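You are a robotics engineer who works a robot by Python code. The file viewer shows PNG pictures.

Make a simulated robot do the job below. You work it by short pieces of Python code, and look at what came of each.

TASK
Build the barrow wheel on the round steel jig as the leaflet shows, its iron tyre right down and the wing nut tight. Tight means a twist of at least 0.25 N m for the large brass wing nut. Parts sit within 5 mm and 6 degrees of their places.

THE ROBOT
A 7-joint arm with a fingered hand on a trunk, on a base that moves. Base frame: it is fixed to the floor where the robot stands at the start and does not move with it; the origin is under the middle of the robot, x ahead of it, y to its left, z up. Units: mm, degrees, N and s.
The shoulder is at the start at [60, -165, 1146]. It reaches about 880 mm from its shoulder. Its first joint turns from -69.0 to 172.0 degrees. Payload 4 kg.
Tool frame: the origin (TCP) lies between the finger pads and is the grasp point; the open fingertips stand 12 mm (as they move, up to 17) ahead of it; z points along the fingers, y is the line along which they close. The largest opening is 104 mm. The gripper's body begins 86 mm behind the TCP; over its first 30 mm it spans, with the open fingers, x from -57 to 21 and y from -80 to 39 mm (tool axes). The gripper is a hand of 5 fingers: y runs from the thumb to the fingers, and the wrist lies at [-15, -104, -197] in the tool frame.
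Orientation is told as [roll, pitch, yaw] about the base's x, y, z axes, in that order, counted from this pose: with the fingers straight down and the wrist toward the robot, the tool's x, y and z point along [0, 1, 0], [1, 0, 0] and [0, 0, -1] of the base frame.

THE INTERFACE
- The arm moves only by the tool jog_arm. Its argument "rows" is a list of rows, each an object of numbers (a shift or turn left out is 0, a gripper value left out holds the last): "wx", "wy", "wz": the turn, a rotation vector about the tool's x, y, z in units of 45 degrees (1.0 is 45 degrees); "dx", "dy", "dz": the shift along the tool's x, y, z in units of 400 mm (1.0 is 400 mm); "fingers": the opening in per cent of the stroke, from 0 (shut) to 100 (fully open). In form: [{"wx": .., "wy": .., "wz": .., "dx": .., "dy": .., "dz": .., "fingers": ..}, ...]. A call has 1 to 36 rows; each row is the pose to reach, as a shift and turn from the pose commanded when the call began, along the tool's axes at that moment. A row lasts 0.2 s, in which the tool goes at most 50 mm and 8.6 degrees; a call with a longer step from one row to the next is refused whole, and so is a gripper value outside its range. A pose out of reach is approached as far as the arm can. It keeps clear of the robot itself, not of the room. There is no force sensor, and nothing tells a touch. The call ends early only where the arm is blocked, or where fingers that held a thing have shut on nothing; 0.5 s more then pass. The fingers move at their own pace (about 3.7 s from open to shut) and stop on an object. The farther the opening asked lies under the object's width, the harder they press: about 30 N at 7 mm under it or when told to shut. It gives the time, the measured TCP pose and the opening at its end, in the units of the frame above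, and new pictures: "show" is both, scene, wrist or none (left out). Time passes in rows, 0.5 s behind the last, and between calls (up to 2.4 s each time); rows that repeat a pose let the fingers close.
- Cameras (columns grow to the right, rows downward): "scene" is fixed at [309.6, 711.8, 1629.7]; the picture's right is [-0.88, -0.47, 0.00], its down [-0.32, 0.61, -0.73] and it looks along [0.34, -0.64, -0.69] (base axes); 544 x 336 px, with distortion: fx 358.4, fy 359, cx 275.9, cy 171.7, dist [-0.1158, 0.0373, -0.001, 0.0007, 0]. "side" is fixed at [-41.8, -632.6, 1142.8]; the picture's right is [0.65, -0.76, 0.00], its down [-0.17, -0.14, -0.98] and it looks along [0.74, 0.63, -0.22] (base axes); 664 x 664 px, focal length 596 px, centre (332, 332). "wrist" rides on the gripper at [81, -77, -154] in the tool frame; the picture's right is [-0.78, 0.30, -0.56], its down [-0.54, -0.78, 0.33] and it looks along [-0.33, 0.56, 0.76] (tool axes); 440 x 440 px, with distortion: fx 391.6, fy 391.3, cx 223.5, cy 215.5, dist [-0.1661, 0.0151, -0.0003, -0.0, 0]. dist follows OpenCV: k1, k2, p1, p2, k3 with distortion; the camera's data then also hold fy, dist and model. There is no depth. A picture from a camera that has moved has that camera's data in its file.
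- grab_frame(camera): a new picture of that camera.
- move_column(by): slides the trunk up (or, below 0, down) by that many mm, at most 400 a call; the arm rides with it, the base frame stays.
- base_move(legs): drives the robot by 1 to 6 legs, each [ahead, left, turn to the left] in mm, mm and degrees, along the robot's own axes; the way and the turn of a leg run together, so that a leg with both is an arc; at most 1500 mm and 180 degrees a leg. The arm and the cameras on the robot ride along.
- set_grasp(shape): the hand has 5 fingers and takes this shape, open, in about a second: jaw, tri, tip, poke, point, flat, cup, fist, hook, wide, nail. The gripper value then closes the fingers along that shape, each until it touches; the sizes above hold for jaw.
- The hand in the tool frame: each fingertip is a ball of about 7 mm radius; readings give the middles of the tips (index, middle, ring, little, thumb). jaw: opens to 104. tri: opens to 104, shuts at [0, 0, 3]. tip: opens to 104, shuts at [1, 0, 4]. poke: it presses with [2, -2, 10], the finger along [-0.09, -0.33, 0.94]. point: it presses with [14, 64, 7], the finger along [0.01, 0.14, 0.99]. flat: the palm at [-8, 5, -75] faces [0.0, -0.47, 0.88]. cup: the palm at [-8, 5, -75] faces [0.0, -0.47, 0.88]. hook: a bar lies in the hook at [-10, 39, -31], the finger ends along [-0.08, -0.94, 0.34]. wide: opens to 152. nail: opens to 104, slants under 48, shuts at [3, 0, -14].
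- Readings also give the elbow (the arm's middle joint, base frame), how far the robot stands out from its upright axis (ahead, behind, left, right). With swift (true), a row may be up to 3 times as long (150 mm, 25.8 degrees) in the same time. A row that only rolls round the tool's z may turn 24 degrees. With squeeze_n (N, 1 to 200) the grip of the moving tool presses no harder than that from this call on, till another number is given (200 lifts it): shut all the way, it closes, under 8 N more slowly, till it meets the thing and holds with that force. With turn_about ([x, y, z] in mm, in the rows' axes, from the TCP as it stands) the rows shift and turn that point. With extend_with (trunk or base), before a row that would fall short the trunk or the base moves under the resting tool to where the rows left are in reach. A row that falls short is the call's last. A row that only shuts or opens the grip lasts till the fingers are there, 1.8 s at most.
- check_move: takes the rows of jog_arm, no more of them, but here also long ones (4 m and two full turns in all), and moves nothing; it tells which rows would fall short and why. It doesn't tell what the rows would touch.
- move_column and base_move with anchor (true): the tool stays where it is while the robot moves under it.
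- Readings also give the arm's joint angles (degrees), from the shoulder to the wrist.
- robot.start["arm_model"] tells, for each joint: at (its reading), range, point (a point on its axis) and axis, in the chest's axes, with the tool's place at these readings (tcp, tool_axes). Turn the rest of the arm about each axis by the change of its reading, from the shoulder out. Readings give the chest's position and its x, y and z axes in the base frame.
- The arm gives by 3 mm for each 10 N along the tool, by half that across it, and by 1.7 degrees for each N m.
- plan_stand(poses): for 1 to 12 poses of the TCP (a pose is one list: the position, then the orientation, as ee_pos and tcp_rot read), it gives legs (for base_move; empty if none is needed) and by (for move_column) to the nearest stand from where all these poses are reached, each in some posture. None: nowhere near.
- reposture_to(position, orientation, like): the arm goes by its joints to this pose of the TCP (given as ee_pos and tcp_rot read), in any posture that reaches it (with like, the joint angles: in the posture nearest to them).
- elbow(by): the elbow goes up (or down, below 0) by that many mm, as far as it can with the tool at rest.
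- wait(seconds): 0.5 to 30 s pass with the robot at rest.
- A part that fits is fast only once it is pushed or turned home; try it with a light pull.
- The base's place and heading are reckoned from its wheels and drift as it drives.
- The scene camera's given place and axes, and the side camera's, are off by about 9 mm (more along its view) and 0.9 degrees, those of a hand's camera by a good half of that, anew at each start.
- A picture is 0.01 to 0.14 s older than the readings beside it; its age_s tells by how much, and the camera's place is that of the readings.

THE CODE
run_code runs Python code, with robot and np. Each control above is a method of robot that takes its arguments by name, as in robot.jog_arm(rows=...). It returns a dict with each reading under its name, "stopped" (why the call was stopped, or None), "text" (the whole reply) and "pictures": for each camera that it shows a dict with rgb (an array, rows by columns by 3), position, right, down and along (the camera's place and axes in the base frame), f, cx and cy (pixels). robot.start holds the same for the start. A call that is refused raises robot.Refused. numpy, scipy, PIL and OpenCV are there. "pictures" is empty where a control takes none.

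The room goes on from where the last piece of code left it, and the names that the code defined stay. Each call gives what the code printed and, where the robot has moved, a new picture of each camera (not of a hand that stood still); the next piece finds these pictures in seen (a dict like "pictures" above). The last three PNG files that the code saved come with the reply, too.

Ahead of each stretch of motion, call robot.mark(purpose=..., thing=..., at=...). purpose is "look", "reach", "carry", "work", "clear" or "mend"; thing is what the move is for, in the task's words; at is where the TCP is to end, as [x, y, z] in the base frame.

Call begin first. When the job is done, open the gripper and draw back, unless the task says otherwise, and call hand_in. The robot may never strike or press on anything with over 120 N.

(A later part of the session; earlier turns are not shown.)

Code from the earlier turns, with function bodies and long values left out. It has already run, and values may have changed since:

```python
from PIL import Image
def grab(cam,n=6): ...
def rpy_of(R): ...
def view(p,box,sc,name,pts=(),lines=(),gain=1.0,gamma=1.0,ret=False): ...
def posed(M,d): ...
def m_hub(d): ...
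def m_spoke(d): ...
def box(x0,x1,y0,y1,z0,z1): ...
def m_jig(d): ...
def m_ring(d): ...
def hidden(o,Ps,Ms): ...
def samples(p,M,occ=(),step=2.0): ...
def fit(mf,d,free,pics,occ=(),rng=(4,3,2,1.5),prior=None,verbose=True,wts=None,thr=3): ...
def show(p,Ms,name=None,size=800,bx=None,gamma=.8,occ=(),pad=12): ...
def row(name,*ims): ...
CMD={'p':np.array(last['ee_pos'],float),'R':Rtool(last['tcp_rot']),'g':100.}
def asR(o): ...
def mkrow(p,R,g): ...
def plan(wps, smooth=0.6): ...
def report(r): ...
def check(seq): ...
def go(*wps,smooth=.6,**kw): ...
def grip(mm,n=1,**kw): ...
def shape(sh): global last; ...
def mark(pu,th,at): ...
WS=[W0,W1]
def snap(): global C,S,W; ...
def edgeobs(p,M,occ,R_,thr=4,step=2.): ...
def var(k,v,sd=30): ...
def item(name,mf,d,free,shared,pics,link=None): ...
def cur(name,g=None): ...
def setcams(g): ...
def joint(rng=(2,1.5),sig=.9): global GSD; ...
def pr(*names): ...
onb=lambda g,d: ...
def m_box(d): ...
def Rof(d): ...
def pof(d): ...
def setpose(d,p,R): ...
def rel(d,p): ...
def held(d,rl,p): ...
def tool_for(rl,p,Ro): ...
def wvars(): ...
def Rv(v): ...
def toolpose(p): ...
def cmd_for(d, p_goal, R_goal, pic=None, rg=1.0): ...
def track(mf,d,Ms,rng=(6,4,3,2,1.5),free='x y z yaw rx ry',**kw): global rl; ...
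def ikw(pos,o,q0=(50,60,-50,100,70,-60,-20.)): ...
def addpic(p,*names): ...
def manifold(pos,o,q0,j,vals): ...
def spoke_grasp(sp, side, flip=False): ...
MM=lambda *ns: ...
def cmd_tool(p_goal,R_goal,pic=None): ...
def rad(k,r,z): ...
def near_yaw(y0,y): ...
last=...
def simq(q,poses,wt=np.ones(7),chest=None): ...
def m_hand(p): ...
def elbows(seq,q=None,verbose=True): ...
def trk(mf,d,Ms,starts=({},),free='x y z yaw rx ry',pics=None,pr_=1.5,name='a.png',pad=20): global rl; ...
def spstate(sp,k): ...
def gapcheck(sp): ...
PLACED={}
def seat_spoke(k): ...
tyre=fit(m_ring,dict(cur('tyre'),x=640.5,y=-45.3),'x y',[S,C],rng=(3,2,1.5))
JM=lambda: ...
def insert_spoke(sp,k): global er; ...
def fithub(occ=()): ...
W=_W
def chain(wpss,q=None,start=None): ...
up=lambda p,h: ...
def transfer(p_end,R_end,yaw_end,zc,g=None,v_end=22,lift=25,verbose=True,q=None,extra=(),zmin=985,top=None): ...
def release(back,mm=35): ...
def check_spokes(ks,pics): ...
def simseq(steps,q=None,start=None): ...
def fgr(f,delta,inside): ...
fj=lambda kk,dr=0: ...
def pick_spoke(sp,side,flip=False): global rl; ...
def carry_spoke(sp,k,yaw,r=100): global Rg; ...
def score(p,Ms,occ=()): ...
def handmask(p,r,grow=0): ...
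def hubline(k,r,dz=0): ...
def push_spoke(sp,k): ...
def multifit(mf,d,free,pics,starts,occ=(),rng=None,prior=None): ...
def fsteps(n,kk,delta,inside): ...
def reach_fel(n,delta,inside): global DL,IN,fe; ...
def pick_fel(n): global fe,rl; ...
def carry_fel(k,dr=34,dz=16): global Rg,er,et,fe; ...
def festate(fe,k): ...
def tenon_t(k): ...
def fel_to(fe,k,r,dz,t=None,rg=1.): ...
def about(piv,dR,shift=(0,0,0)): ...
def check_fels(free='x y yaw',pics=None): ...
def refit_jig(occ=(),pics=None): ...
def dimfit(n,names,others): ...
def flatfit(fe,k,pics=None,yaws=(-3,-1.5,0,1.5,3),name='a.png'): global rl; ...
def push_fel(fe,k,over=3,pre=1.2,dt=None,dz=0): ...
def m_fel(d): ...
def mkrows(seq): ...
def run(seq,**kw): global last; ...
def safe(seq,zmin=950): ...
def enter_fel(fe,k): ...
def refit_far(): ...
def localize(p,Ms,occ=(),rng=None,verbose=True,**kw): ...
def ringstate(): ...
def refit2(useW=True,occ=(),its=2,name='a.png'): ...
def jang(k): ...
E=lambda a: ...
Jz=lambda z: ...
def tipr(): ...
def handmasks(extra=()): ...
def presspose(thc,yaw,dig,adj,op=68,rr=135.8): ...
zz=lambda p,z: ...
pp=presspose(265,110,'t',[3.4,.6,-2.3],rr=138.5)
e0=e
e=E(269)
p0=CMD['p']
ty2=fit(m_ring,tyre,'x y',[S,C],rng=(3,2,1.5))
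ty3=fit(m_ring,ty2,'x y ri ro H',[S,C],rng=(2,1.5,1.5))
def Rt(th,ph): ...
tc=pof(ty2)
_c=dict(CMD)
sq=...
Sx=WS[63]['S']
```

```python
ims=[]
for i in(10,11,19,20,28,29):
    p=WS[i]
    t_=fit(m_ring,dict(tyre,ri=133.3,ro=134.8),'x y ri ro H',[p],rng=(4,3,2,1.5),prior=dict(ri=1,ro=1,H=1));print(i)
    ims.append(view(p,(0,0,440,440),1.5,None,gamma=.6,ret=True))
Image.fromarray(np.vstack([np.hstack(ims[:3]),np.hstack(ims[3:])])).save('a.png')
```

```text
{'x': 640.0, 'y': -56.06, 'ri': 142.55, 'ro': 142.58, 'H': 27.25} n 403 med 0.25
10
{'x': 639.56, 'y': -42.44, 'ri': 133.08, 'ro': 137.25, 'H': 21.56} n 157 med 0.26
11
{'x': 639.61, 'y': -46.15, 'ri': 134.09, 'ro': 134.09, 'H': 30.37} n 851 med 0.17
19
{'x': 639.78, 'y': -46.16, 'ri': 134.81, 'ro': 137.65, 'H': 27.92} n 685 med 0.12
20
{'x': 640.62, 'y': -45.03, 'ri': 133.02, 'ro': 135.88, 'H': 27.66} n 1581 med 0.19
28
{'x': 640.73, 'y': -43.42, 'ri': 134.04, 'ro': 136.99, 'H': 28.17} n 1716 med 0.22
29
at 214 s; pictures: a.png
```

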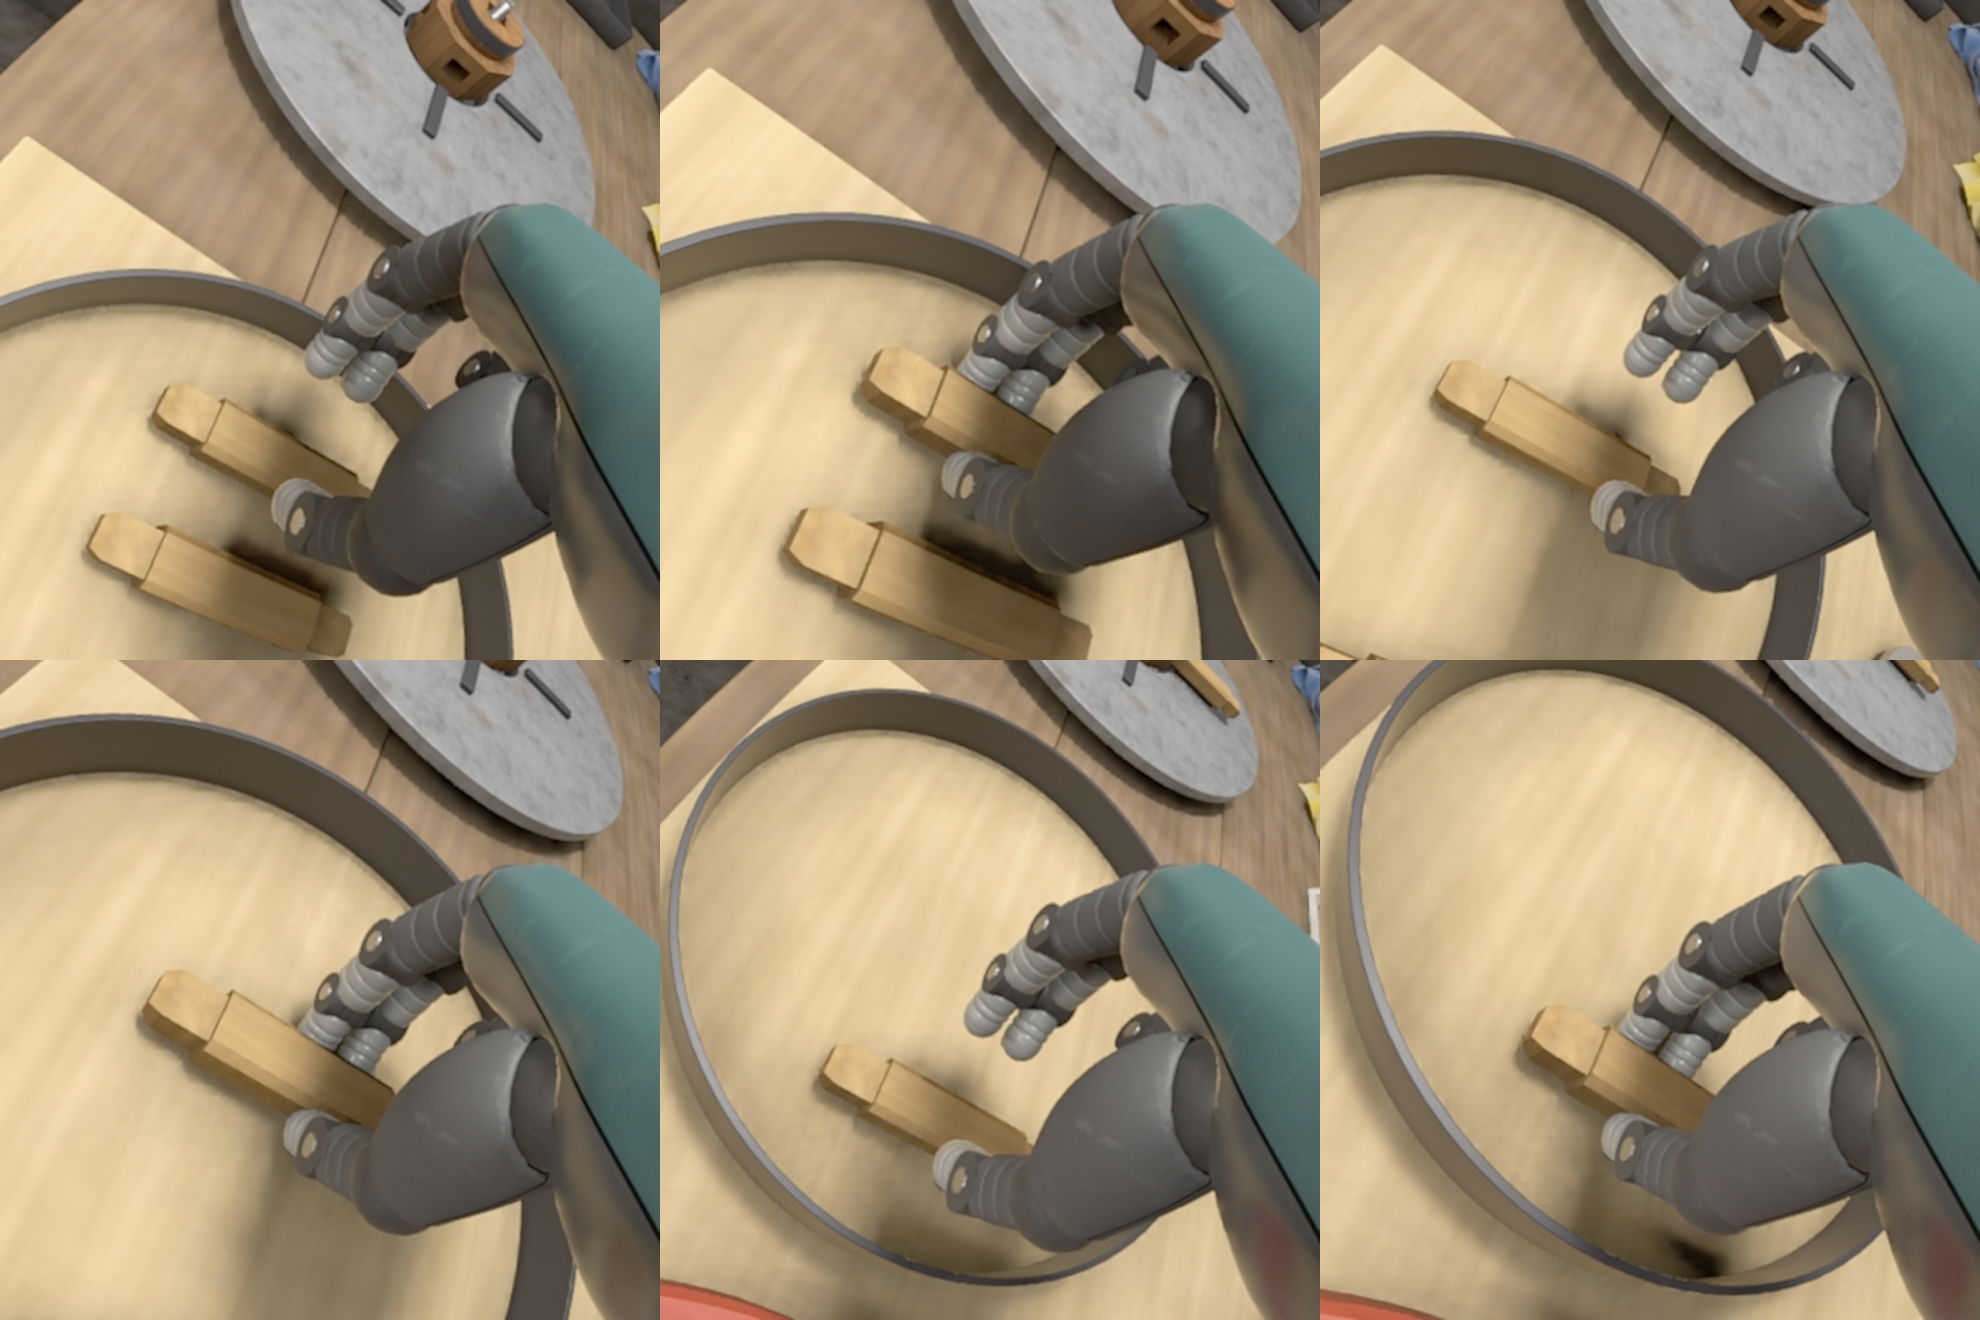

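```python
tyre=dict(ty2,ri=133,ro=135.9);tc=pof(tyre);TH=80;PH=22
Rg=Rt(TH,PH);pg=tc+E(TH)*134.45+[0,0,14.8]-Rg@[0,.5,3.5];adj0=np.array([1,-.5,-1.8])
p0=CMD['p'];ph=pg-adj0+[0,0,36];print(pg)
mark('reach','iron tyre',pg)
sq=plan([(p0+e*10+[0,0,1],None,None,8),(zz(p0+e*10,885),None,None,24),(zz(p0+e*40,905),None,16),(up(ph,25),Rg,16),(ph,None,16,16)])
run(safe(sq));CMD['yaw']=TH;snap();handmasks()
W['adj']=np.r_[adj0,0,0,0];localize(W,[m_ring(tyre)]+MM('board','jig'),[]);print(toolpose(W)[0]-pg,rpy_of(toolpose(W)[1]),rpy_of(Rg))
row('a.png',show(W,[m_ring(tyre)]+MM('board','jig'),size=800,bx=(0,0,440,440)),view(S,(200,260,400,460),4,None,gamma=.7,ret=True))
```

```text
[663.98  87.96 830.69]
elbow min [ 641. -148. 1102.] end [ 575. -237. 1146.] q [ 78.  77. -92. 126.  81. -66.  -5.] margin [ 90.  70.  55.  17.  62.  47. 132.]
t 217.3 pos [662.4, 87.9, 868.3] [0.1, 22.0, 80.3] err [-0.58 -0.56 -0.19] [0.02 0.09 0.26] w 14.1  
   q [75.2, 76.4, -88.7, 126.6, 80.5, -66.6, -4.6] chest [229.5, 139.9, 1166.5] tips [[8.7, 13.6, 3.9], [-8.9, 13.3, 3.6], [-25.8, -7.5, -55.4], [-37.1, -7.9, -61.8], [0.2, -12.8, 2.1]]
pic 72
adj [ 1.57  2.01 -1.05 -0.52  0.08 -0.2 ] n 703 med 0.28
[-0.54  1.04 36.38] [ 0.16 22.42 79.91] [-0. 22. 80.]
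at 217 s; pictures: scene, wrist, side, a.png
```

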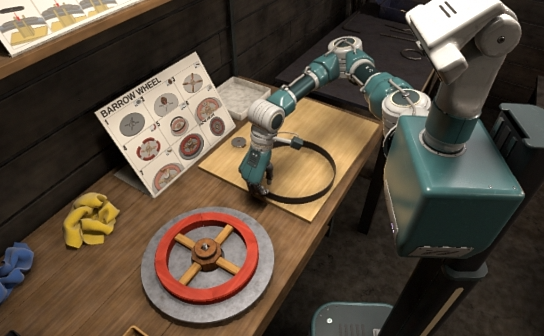

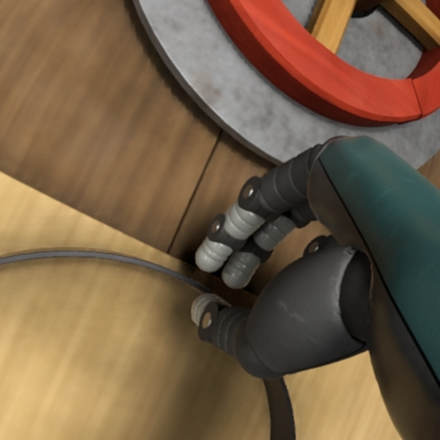

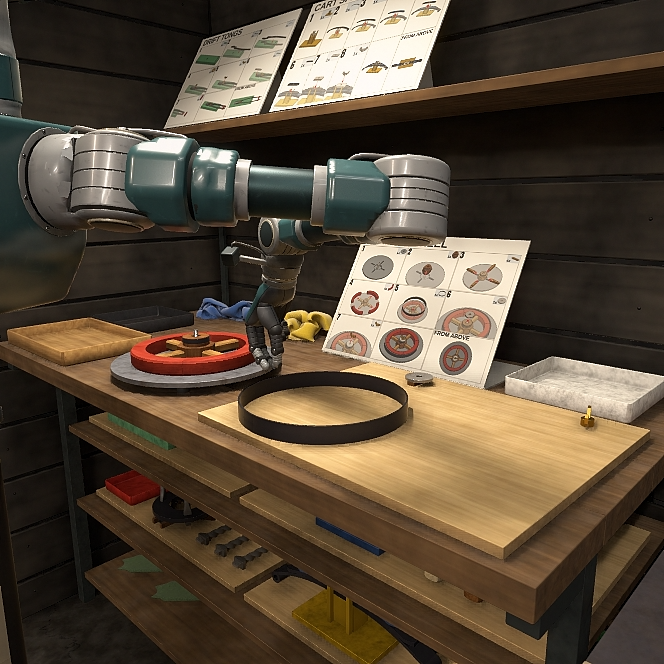

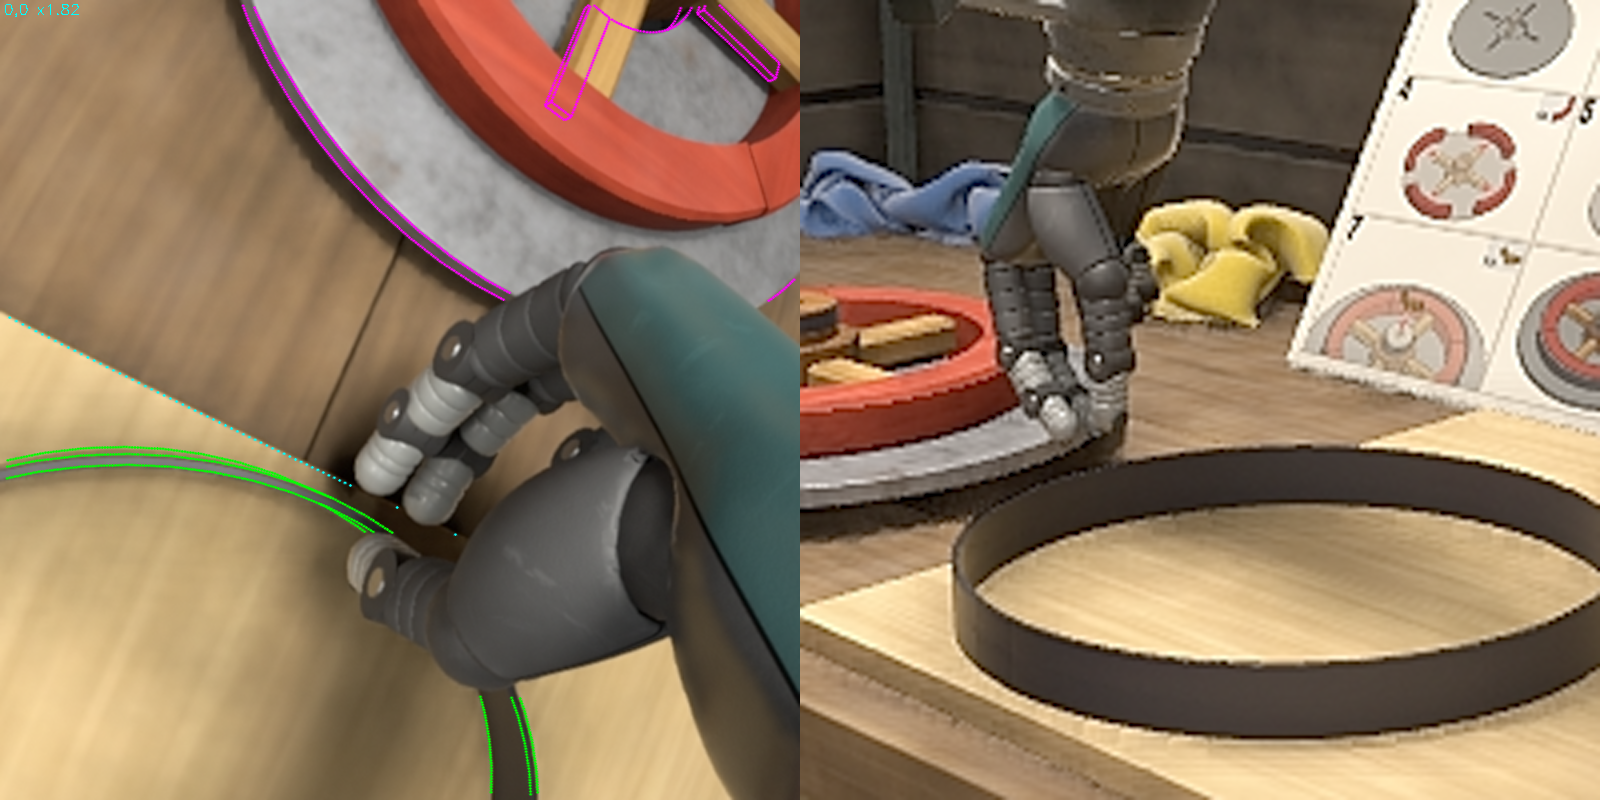

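```python
W['adj']=np.r_[adj0,0,0,0];localize(W,JM()+MM('board'),[m_ring(tyre)],rng=(4,2.5,1.5))
t_=multifit(m_ring,tyre,'x y',[W],[dict(y=a) for a in(-3,-1.5,0,1.5)])
print(toolpose(W)[0]-pg)
row('a.png',show(W,[m_ring(t_)]+JM()+MM('board'),size=800,bx=(0,0,440,440)),show(W,[m_ring(t_)]+MM('board'),size=800,bx=(0,180,260,440)))
```

```text
adj [ 1.23 -0.06 -2.46 -0.03 -0.15  0.07] n 1016 med 0.16
score 160.0 {'x': 641.0, 'y': -45.55}
[-0.19  0.86 35.3 ]
at 217 s; pictures: a.png
```

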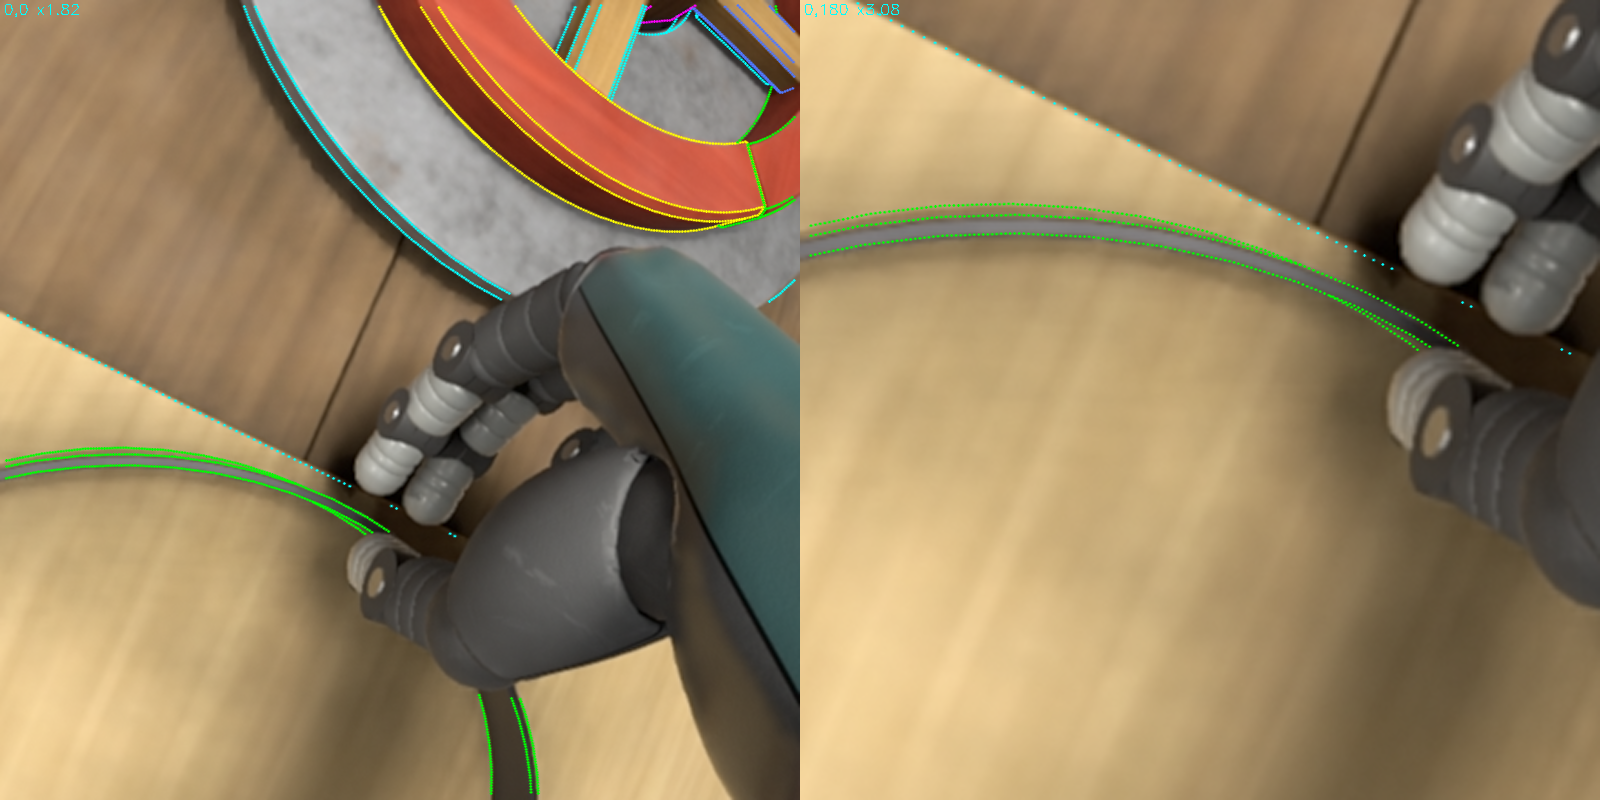

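```python
p1,R1=cmd_tool(pg+[0,0,.3],Rg)
run(safe(plan([(up(p1,22),R1,None,10),(p1,R1,None,8)])));grip(0,squeeze_n=200);snap();handmasks()
W['adj']=WS[-2]['adj'].copy();localize(W,JM()+MM('board'),[m_ring(tyre)],rng=(4,2.5,1.5))
ty=multifit(m_ring,tyre,'x y z rx ry',[W,S,C],[dict(y=a) for a in(-3,0,3)]);rl=rel(ty,W);print(rl[0],toolpose(W)[0]-pg)
row('a.png',show(W,[m_ring(ty)]+MM('board'),size=600,bx=(0,0,440,440)),show(S,[m_ring(ty)],size=600),show(C,[m_ring(ty)],size=600))
```

```text
elbow min [ 578. -233. 1133.] end [ 578. -233. 1133.] q [ 72.  75. -91. 124.  76. -62.  -5.] margin [ 95.  70.  56.  18.  84.  49. 167.]
t 218.8 pos [662.1, 87.9, 834.8] [0.2, 22.0, 80.0] err [-1.07  0.3   1.31] [0.14 0.18 0.05] w 16.1  
   q [74.6, 74.9, -94.2, 124.6, 76.6, -62.0, -3.9] chest [228.3, 140.2, 1165.3] tips [[9.6, 15.5, 4.1], [-9.3, 15.4, 4.2], [-24.3, -7.2, -55.4], [-37.1, -7.9, -61.8], [0.2, -15.3, 2.4]]
t 220.3 pos [662.4, 87.6, 835.0] [0.0, 21.7, 79.9] err [-0.77 -0.    1.51] [ 0.4  -0.06  0.03] w 0.8  
   q [74.5, 75.2, -94.2, 124.7, 76.6, -61.5, -4.1] chest [228.2, 139.7, 1165.3] tips [[9.2, 3.4, 3.1], [-9.8, 3.9, 1.8], [-24.4, -7.3, -60.2], [-35.8, -6.1, -66.4], [-0.6, -9.0, 1.4]]
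pic 73
adj [ 2.06  0.26 -2.16 -0.13  0.    0.09] n 569 med 0.15
score 367.1 {'x': 641.5, 'y': -45.54, 'z': 812.44, 'rx': -0.16, 'ry': 0.0}
[  -0.1  -119.5    68.15] [1.1  0.66 0.93]
at 220 s; pictures: scene, wrist, side, a.png
```

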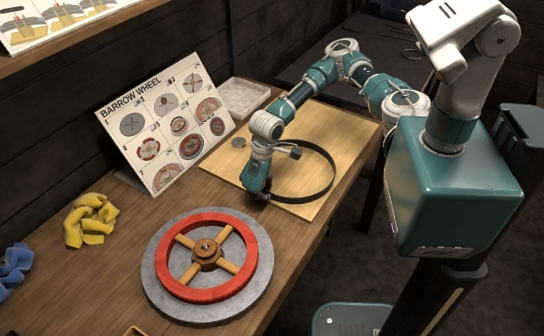

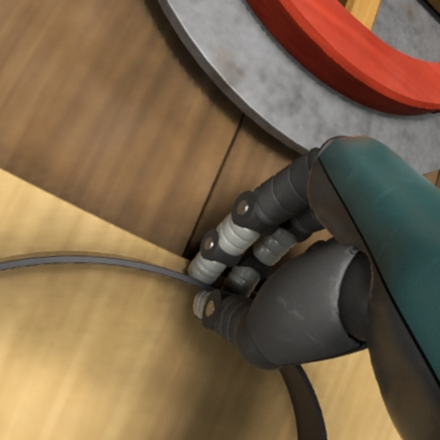

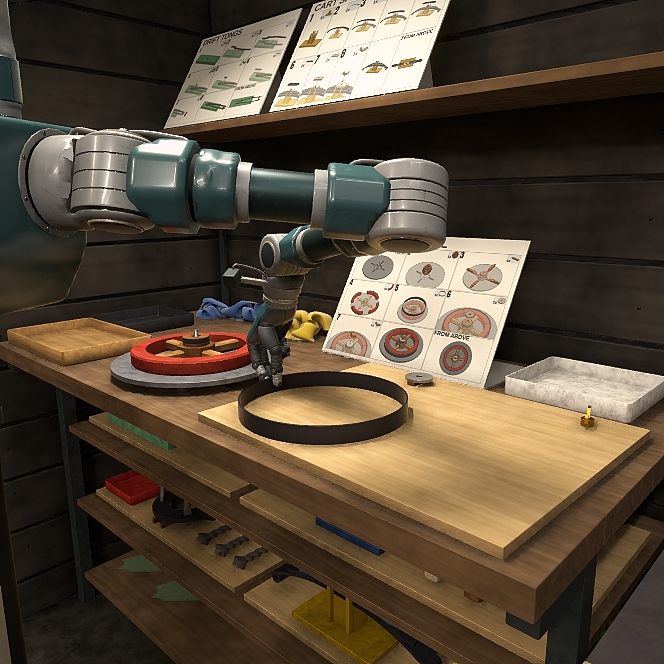

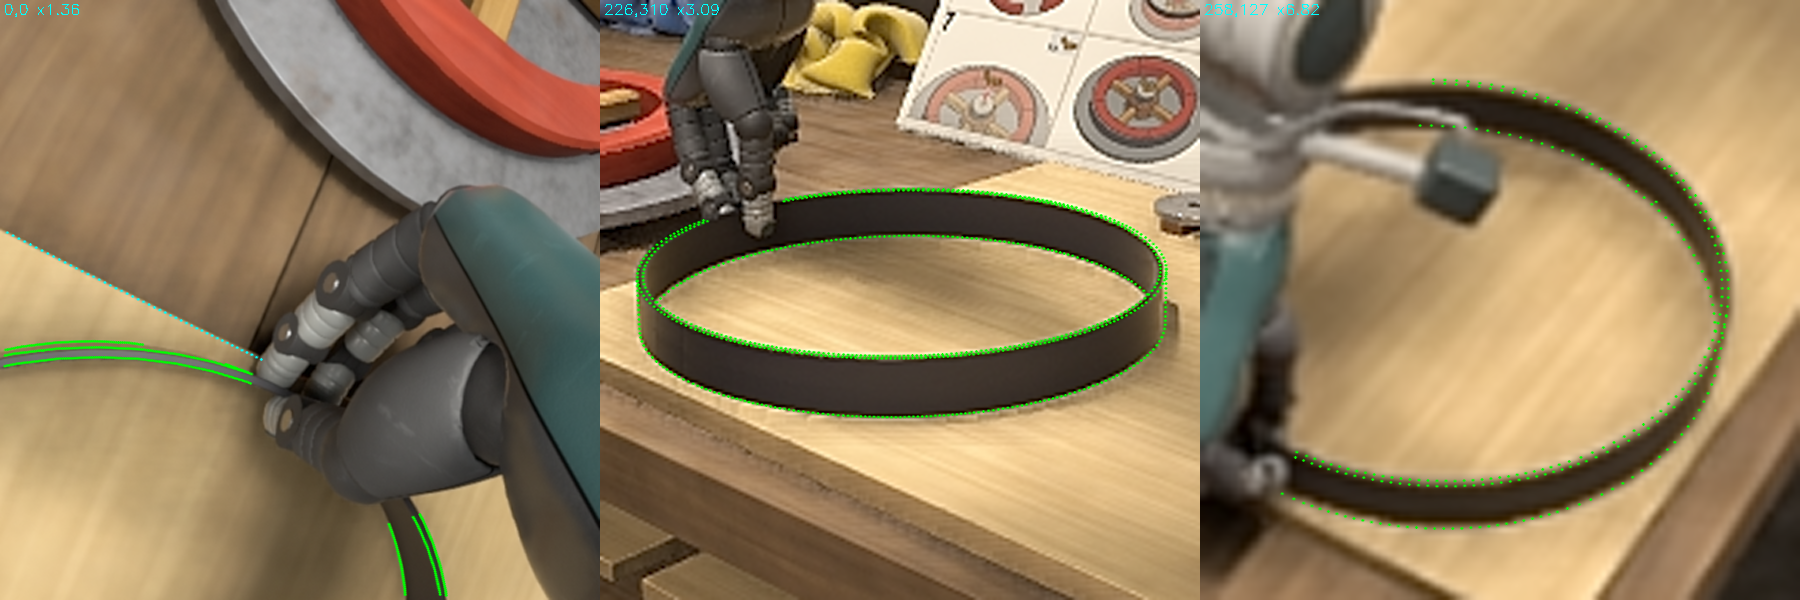

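```python
def tystate(d):
    R=Rof(d);n=R[:,2];e1=E(TH);e2=E(TH+90);u=e1-n*(n@e1);u/=np.linalg.norm(u);v=np.cross(n,u)
    print('droop %.1f side %.1f'%(np.degrees(np.arcsin(u[2])),np.degrees(np.arcsin(v[2]))),'centre',pof(d).round(1),'bottom z near/far/+90/-90',np.round([(pof(d)+s*134)[2] for s in(u,-u,v,-v)],1))
    t,Rt_=toolpose(W);T=(np.array(W['r']['fingertips'])[[0,1,4]]@Rt_.T+t-pof(d))@np.array([u,v,n]).T
    print('tips r,t,h',T.round(1).tolist(),'hand tilt %.1f'%np.degrees(np.arcsin(-Rt_[2,1])))
def hinge(d,piv,ang,ax=None):
    dR=Rv((E(TH-90) if ax is None else ax)*ang);return setpose(d,piv+dR@(pof(d)-piv),dR@Rof(d))
def tytrack(Ms,angs=(0,),loc=None,name='a.png'):
    global rl
    handmasks();W['adj']=WS[-2]['adj'].copy();d0=held(ty,rl,W)
    localize(W,Ms if loc is None else loc,[m_ring(hinge(d0,toolpose(W)[0],angs[0]))],rng=(5,3,2,1.5));d0=held(ty,rl,W);best=None
    for a in angs:
        d=fit(m_ring,hinge(d0,toolpose(W)[0],a),'x y z rx ry',[W,S,C],Ms,(6,4,3,2,1.5),verbose=False,wts=[.5,1,1]);sc=sum(score(p,[m_ring(d)],Ms) for p in(W,S,C))
        if best is None or sc>best[0]: best=(sc,d)
    d=best[1];print('score',round(best[0]));rl=rel(d,W);tystate(d)
    row(name,show(W,[m_ring(d)]+Ms,size=600,bx=(0,0,440,440)),show(S,[m_ring(d)],size=600,occ=Ms),show(C,[m_ring(d)],size=600,occ=Ms));return d
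mark('carry','iron tyre',Jz(858)+E(TH)*134)
run(safe(plan([(CMD['p']+[0,0,24]-E(TH)*2,Rv(E(TH+90)*9)@CMD['R'],None,5)])));snap()
ty=tytrack(JM()+MM('board'),(14,10,6,2))
```

```text
elbow min [ 579. -232. 1136.] end [ 601. -210. 1138.] q [ 79.  70. -93. 123.  79. -75.  -1.] margin [ 91.  72.  53.  20.  85.  40. 167.]
t 222.2 pos [663.7, 85.7, 858.1] [0.0, 31.1, 80.1] err [0.87 0.07 0.61] [0.01 0.03 0.22] w 0.3  
   q [78.4, 69.9, -93.0, 123.8, 78.7, -75.0, -0.3] chest [230.1, 140.3, 1165.3] tips [[7.8, 3.9, 2.8], [-9.0, 5.5, 3.1], [-24.9, -4.7, -65.8], [-37.3, -5.6, -70.7], [-0.3, -11.1, 3.1]]
pic 74
adj [ 0.27 -0.07 -2.88  0.   -0.09 -0.04] n 574 med 0.13
score 434
droop 4.0 side 4.3 centre [640.3 -47.3 826.1] bottom z near/far/+90/-90 [835.4 816.8 836.2 816. ]
tips r,t,h [[138.7, 8.0, 14.9], [140.0, -8.9, 15.1], [126.3, 0.5, 23.9]] hand tilt 31.2
at 222 s; pictures: scene, wrist, side, a.png
```

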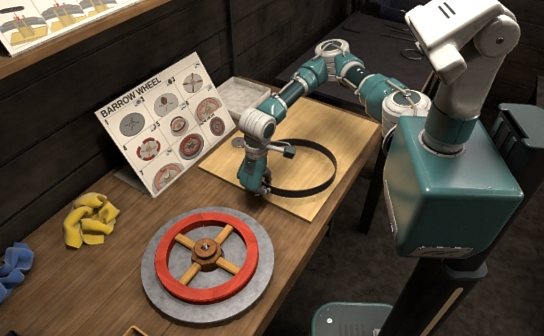

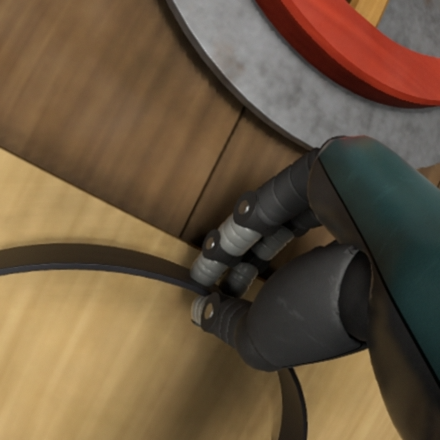

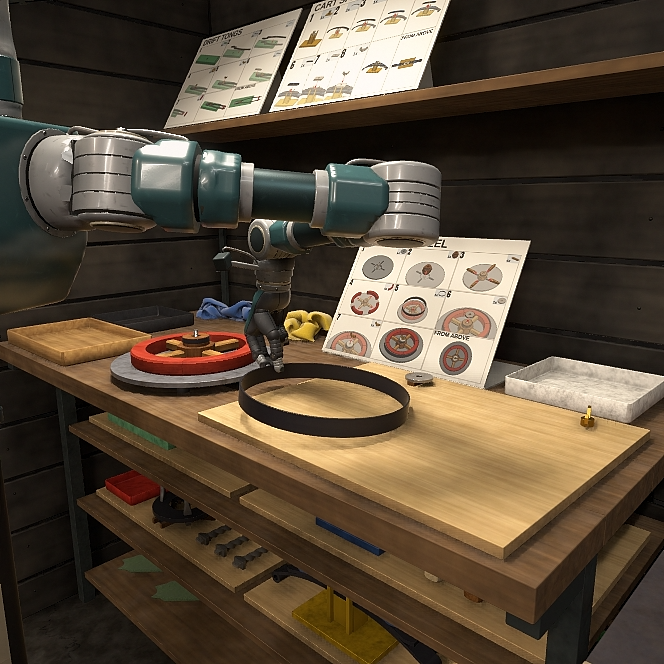

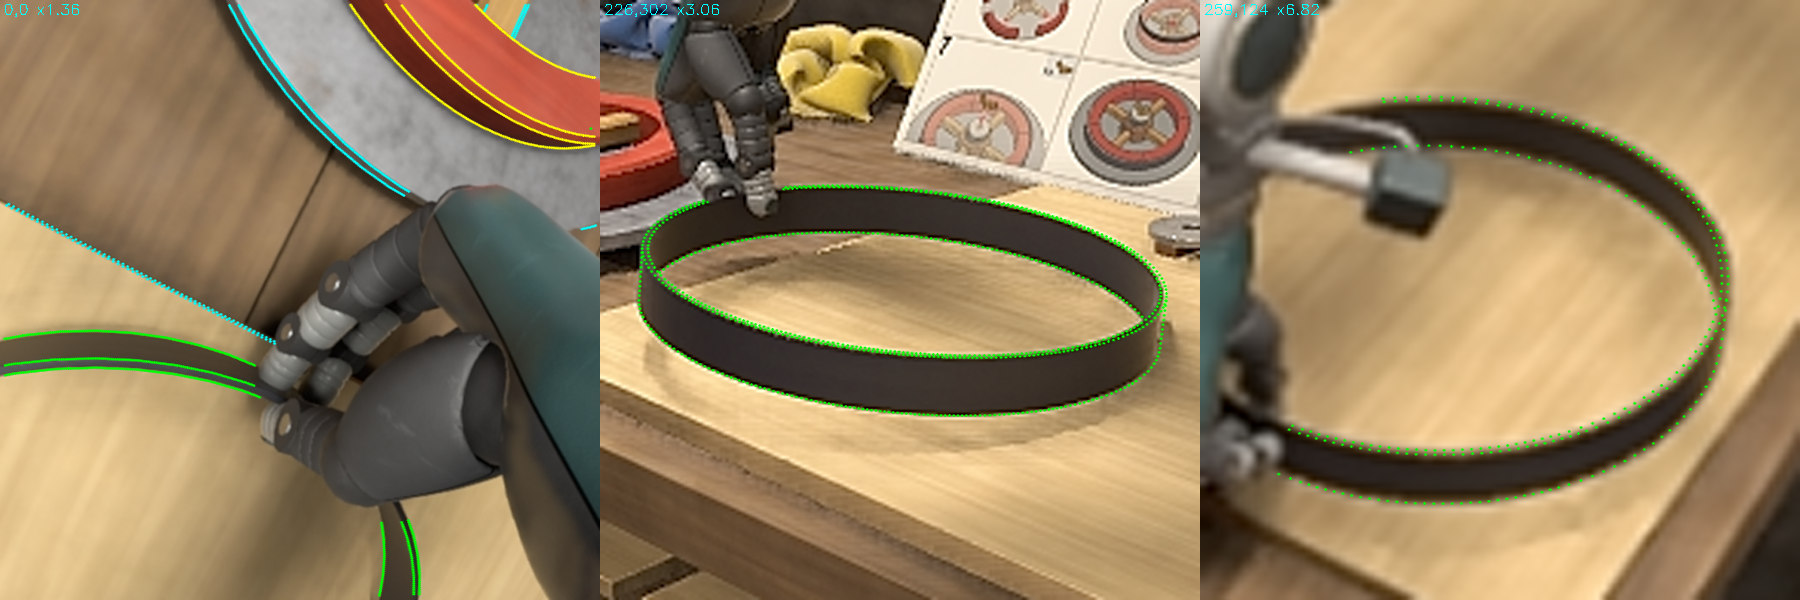

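```python
S2=grab('side',8);C2=grab('scene',8)
t,R=toolpose(W);T=np.array(last['fingertips'])[[0,1,4]]@R.T+t
a=view(S2,(235,310,315,390),10,None,gamma=.55,ret=True,pts=T);b=view(W,(160,230,280,350),800/120,None,gamma=.55,ret=True,pts=T)
row('a.png',a,b);print(last['text'])
```

```text
time: 222.2
ee_pos: [663.7, 85.7, 858.1]
tcp_rot: [0.0, 31.1, 80.1]
gripper_width: 0.3
shape: tri
fingertips: [[7.8, 3.9, 2.8], [-9.0, 5.5, 3.1], [-24.9, -4.7, -65.8], [-37.3, -5.6, -70.7], [-0.3, -11.1, 3.1]]
joint angles: [78.4, 69.9, -93.0, 123.8, 78.7, -75.0, -0.3]
elbow: [602.4, -208.1, 1134.5]
joints allow a turn about the tool's z of: [150.0, -180.0]
trunk travel left (down, up): [-661.0, 249.0]
robot x, y, heading: [226.6, 142.8, 25.0]
stands out: [460.0, 240.0, 240.0, 549.0]
chest position: [230.1, 140.3, 1165.3]
chest axes: [[0.907, 0.4212, -0.0021], [-0.4212, 0.907, 0.0036], [0.0035, -0.0024, 1.0]]
at 222 s; pictures: a.png
```

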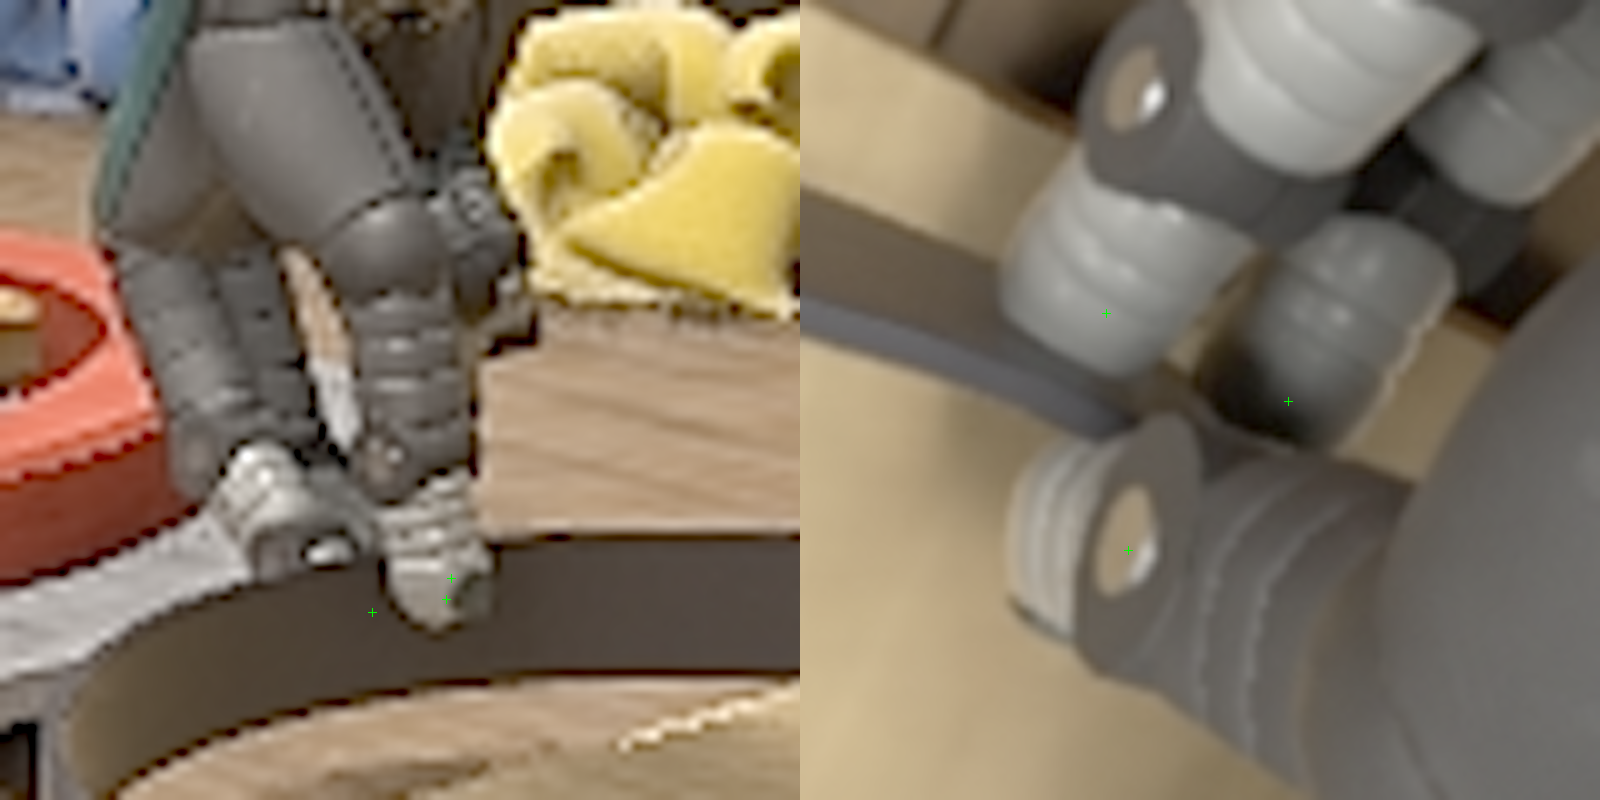

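```python
R2=Rv(E(TH+90)*-2)@R1;p2=p1+[0,0,-6.2]
mark('mend','iron tyre',p2)
run(safe(plan([(p1+[0,0,-.5],R2,None,7)]))+[(p1+[0,0,-.5],R2,7/1.04)])
run(plan([(p2,R2,None,4)],0)+[(p2,R2,0)]);snap();handmasks()
W['adj']=WS[-3]['adj'].copy();localize(W,JM()+MM('board'),[m_ring(tyre)],rng=(4,2.5,1.5))
ty=multifit(m_ring,tyre,'x y z rx ry',[W,S,C],[dict(y=a) for a in(-3,0,3)]);rl=rel(ty,W);tystate(ty)
row('a.png',show(W,[m_ring(ty)]+MM('board'),size=600,bx=(0,0,440,440)),show(S,[m_ring(ty)],size=600),show(C,[m_ring(ty)],size=600))
```

```text
elbow min [ 580. -232. 1136.] end [ 573. -238. 1137.] q [ 74.  77. -94. 125.  77. -59.  -6.] margin [ 92.  70.  53.  19.  85.  41. 166.]
t 224.3 pos [663.2, 87.3, 832.3] [0.1, 20.1, 79.9] err [ 0.03 -0.3  -0.69] [ 0.03  0.1  -0.01] w 9.9  
   q [73.1, 76.5, -93.3, 124.9, 76.6, -59.5, -5.1] chest [229.5, 139.4, 1165.2] tips [[8.1, 6.8, 3.6], [-8.2, 8.6, 2.4], [-24.9, -4.7, -65.8], [-37.3, -5.6, -70.7], [0.9, -12.2, 2.1]]
t 226.2 pos [662.2, 86.5, 827.2] [0.1, 19.7, 79.8] err [-0.97 -1.1  -0.09] [ 0.42  0.03 -0.11] w 0.6  
   q [72.5, 76.6, -93.5, 124.7, 76.2, -58.4, -5.4] chest [229.4, 139.9, 1165.2] tips [[9.1, 4.1, 3.3], [-8.3, 4.2, 2.8], [-25.5, -7.4, -60.2], [-36.3, -7.1, -66.0], [-0.2, -7.8, 1.9]]
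pic 75
adj [ 1.93 -0.69 -2.27 -0.07  0.05  0.08] n 545 med 0.13
score 338.7 {'x': 640.97, 'y': -46.37, 'z': 812.39, 'rx': -0.19, 'ry': -0.0}
droop -0.2 side -0.0 centre [641.  -46.4 812.4] bottom z near/far/+90/-90 [812.  812.8 812.3 812.5]
tips r,t,h [[138.4, 8.5, 9.0], [138.6, -8.9, 9.4], [127.6, -0.8, 14.3]] hand tilt 19.8
at 226 s; pictures: scene, wrist, side, a.png
```

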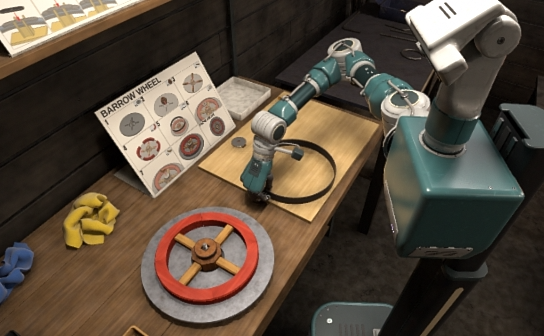

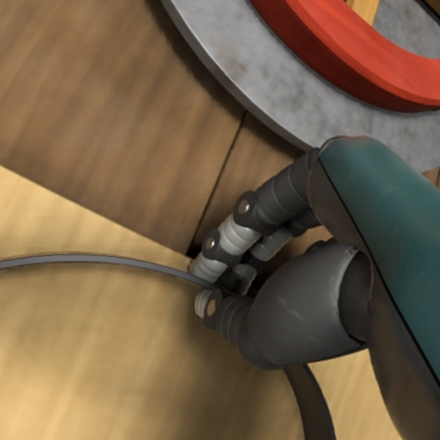

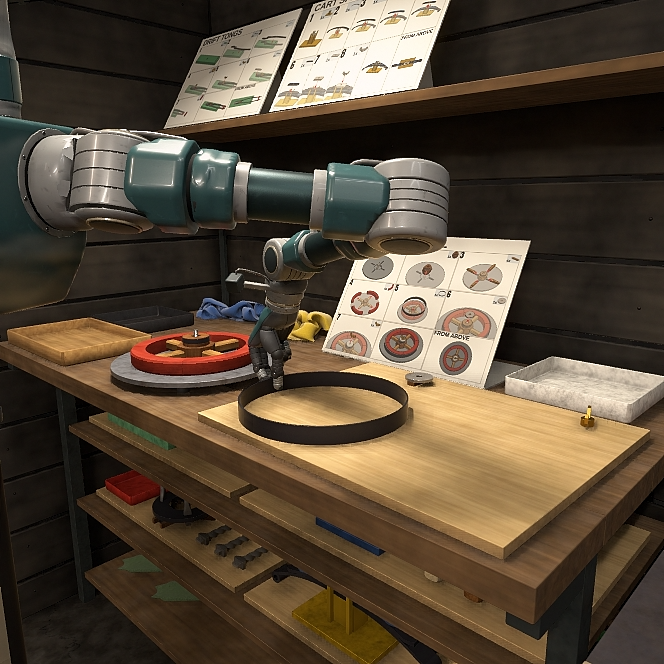

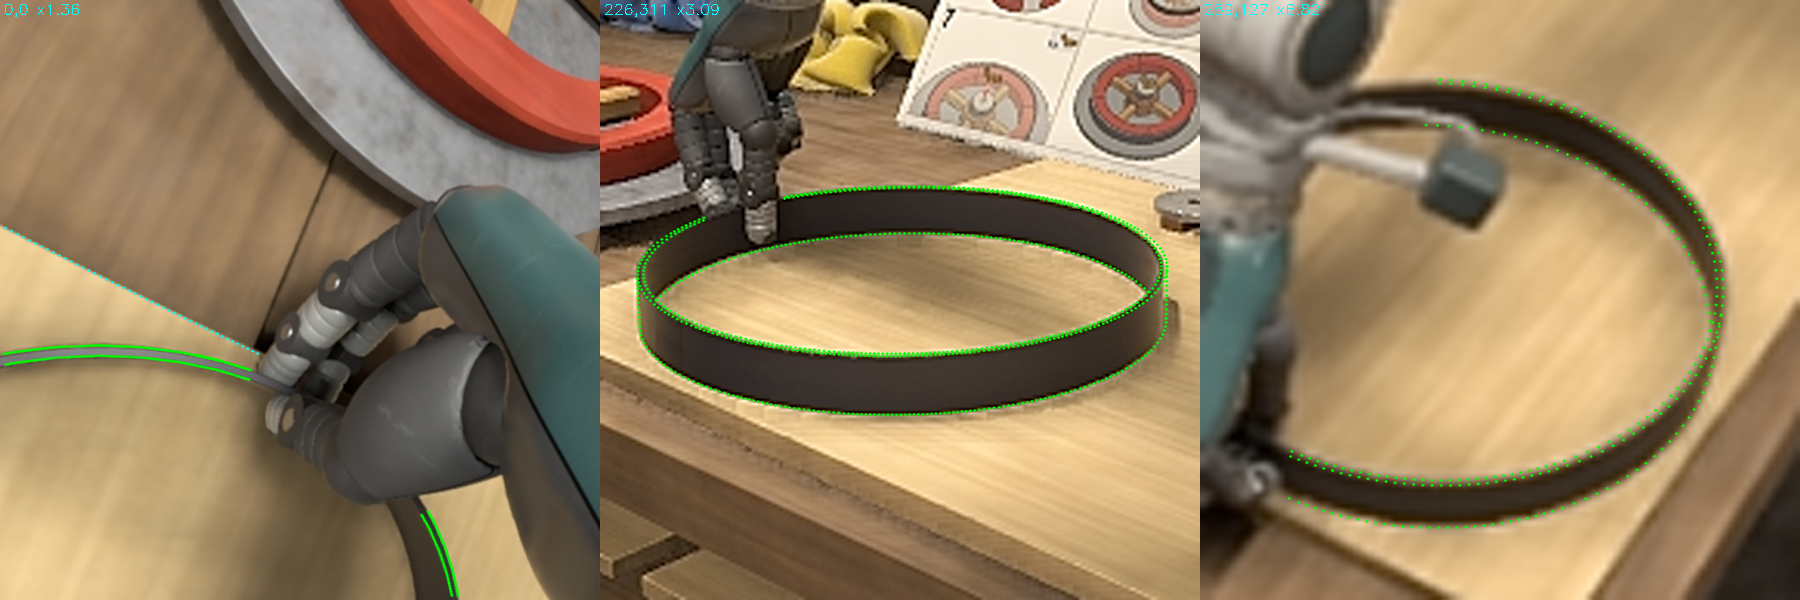

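```python
mark('carry','iron tyre',Jz(858)+E(TH)*134)
run(safe(plan([(CMD['p']+[0,0,35]-E(TH)*2,Rv(E(TH+90)*9)@CMD['R'],None,7)])));snap()
ty=tytrack(JM()+MM('board'),(16,13,10,7,4,1))
```

```text
elbow min [ 574. -237. 1135.] end [ 595. -217. 1138.] q [ 78.  72. -92. 124.  79. -73.  -2.] margin [ 92.  71.  54.  19.  85.  42. 166.]
t 228.9 pos [661.1, 84.8, 861.0] [0.2, 29.0, 80.1] err [-1.73 -0.83 -1.29] [0.14 0.18 0.13] w 1.2  
   q [77.2, 71.7, -91.2, 124.9, 79.1, -73.4, -1.1] chest [231.0, 140.6, 1165.5] tips [[9.1, 4.1, 3.3], [-8.5, 5.8, 3.1], [-24.8, -5.3, -65.2], [-37.0, -5.4, -70.6], [0.7, -9.3, 1.4]]
pic 76
adj [ 2.52  0.27 -1.74 -0.04 -0.13  0.04] n 613 med 0.14
score 472
droop -3.9 side 1.1 centre [643.5 -49.2 854.8] bottom z near/far/+90/-90 [845.8 863.8 857.3 852.3]
tips r,t,h [[138.2, 12.8, 8.3], [139.8, -4.8, 8.0], [126.8, 4.6, 15.8]] hand tilt 29.0
at 229 s; pictures: scene, wrist, side, a.png
```

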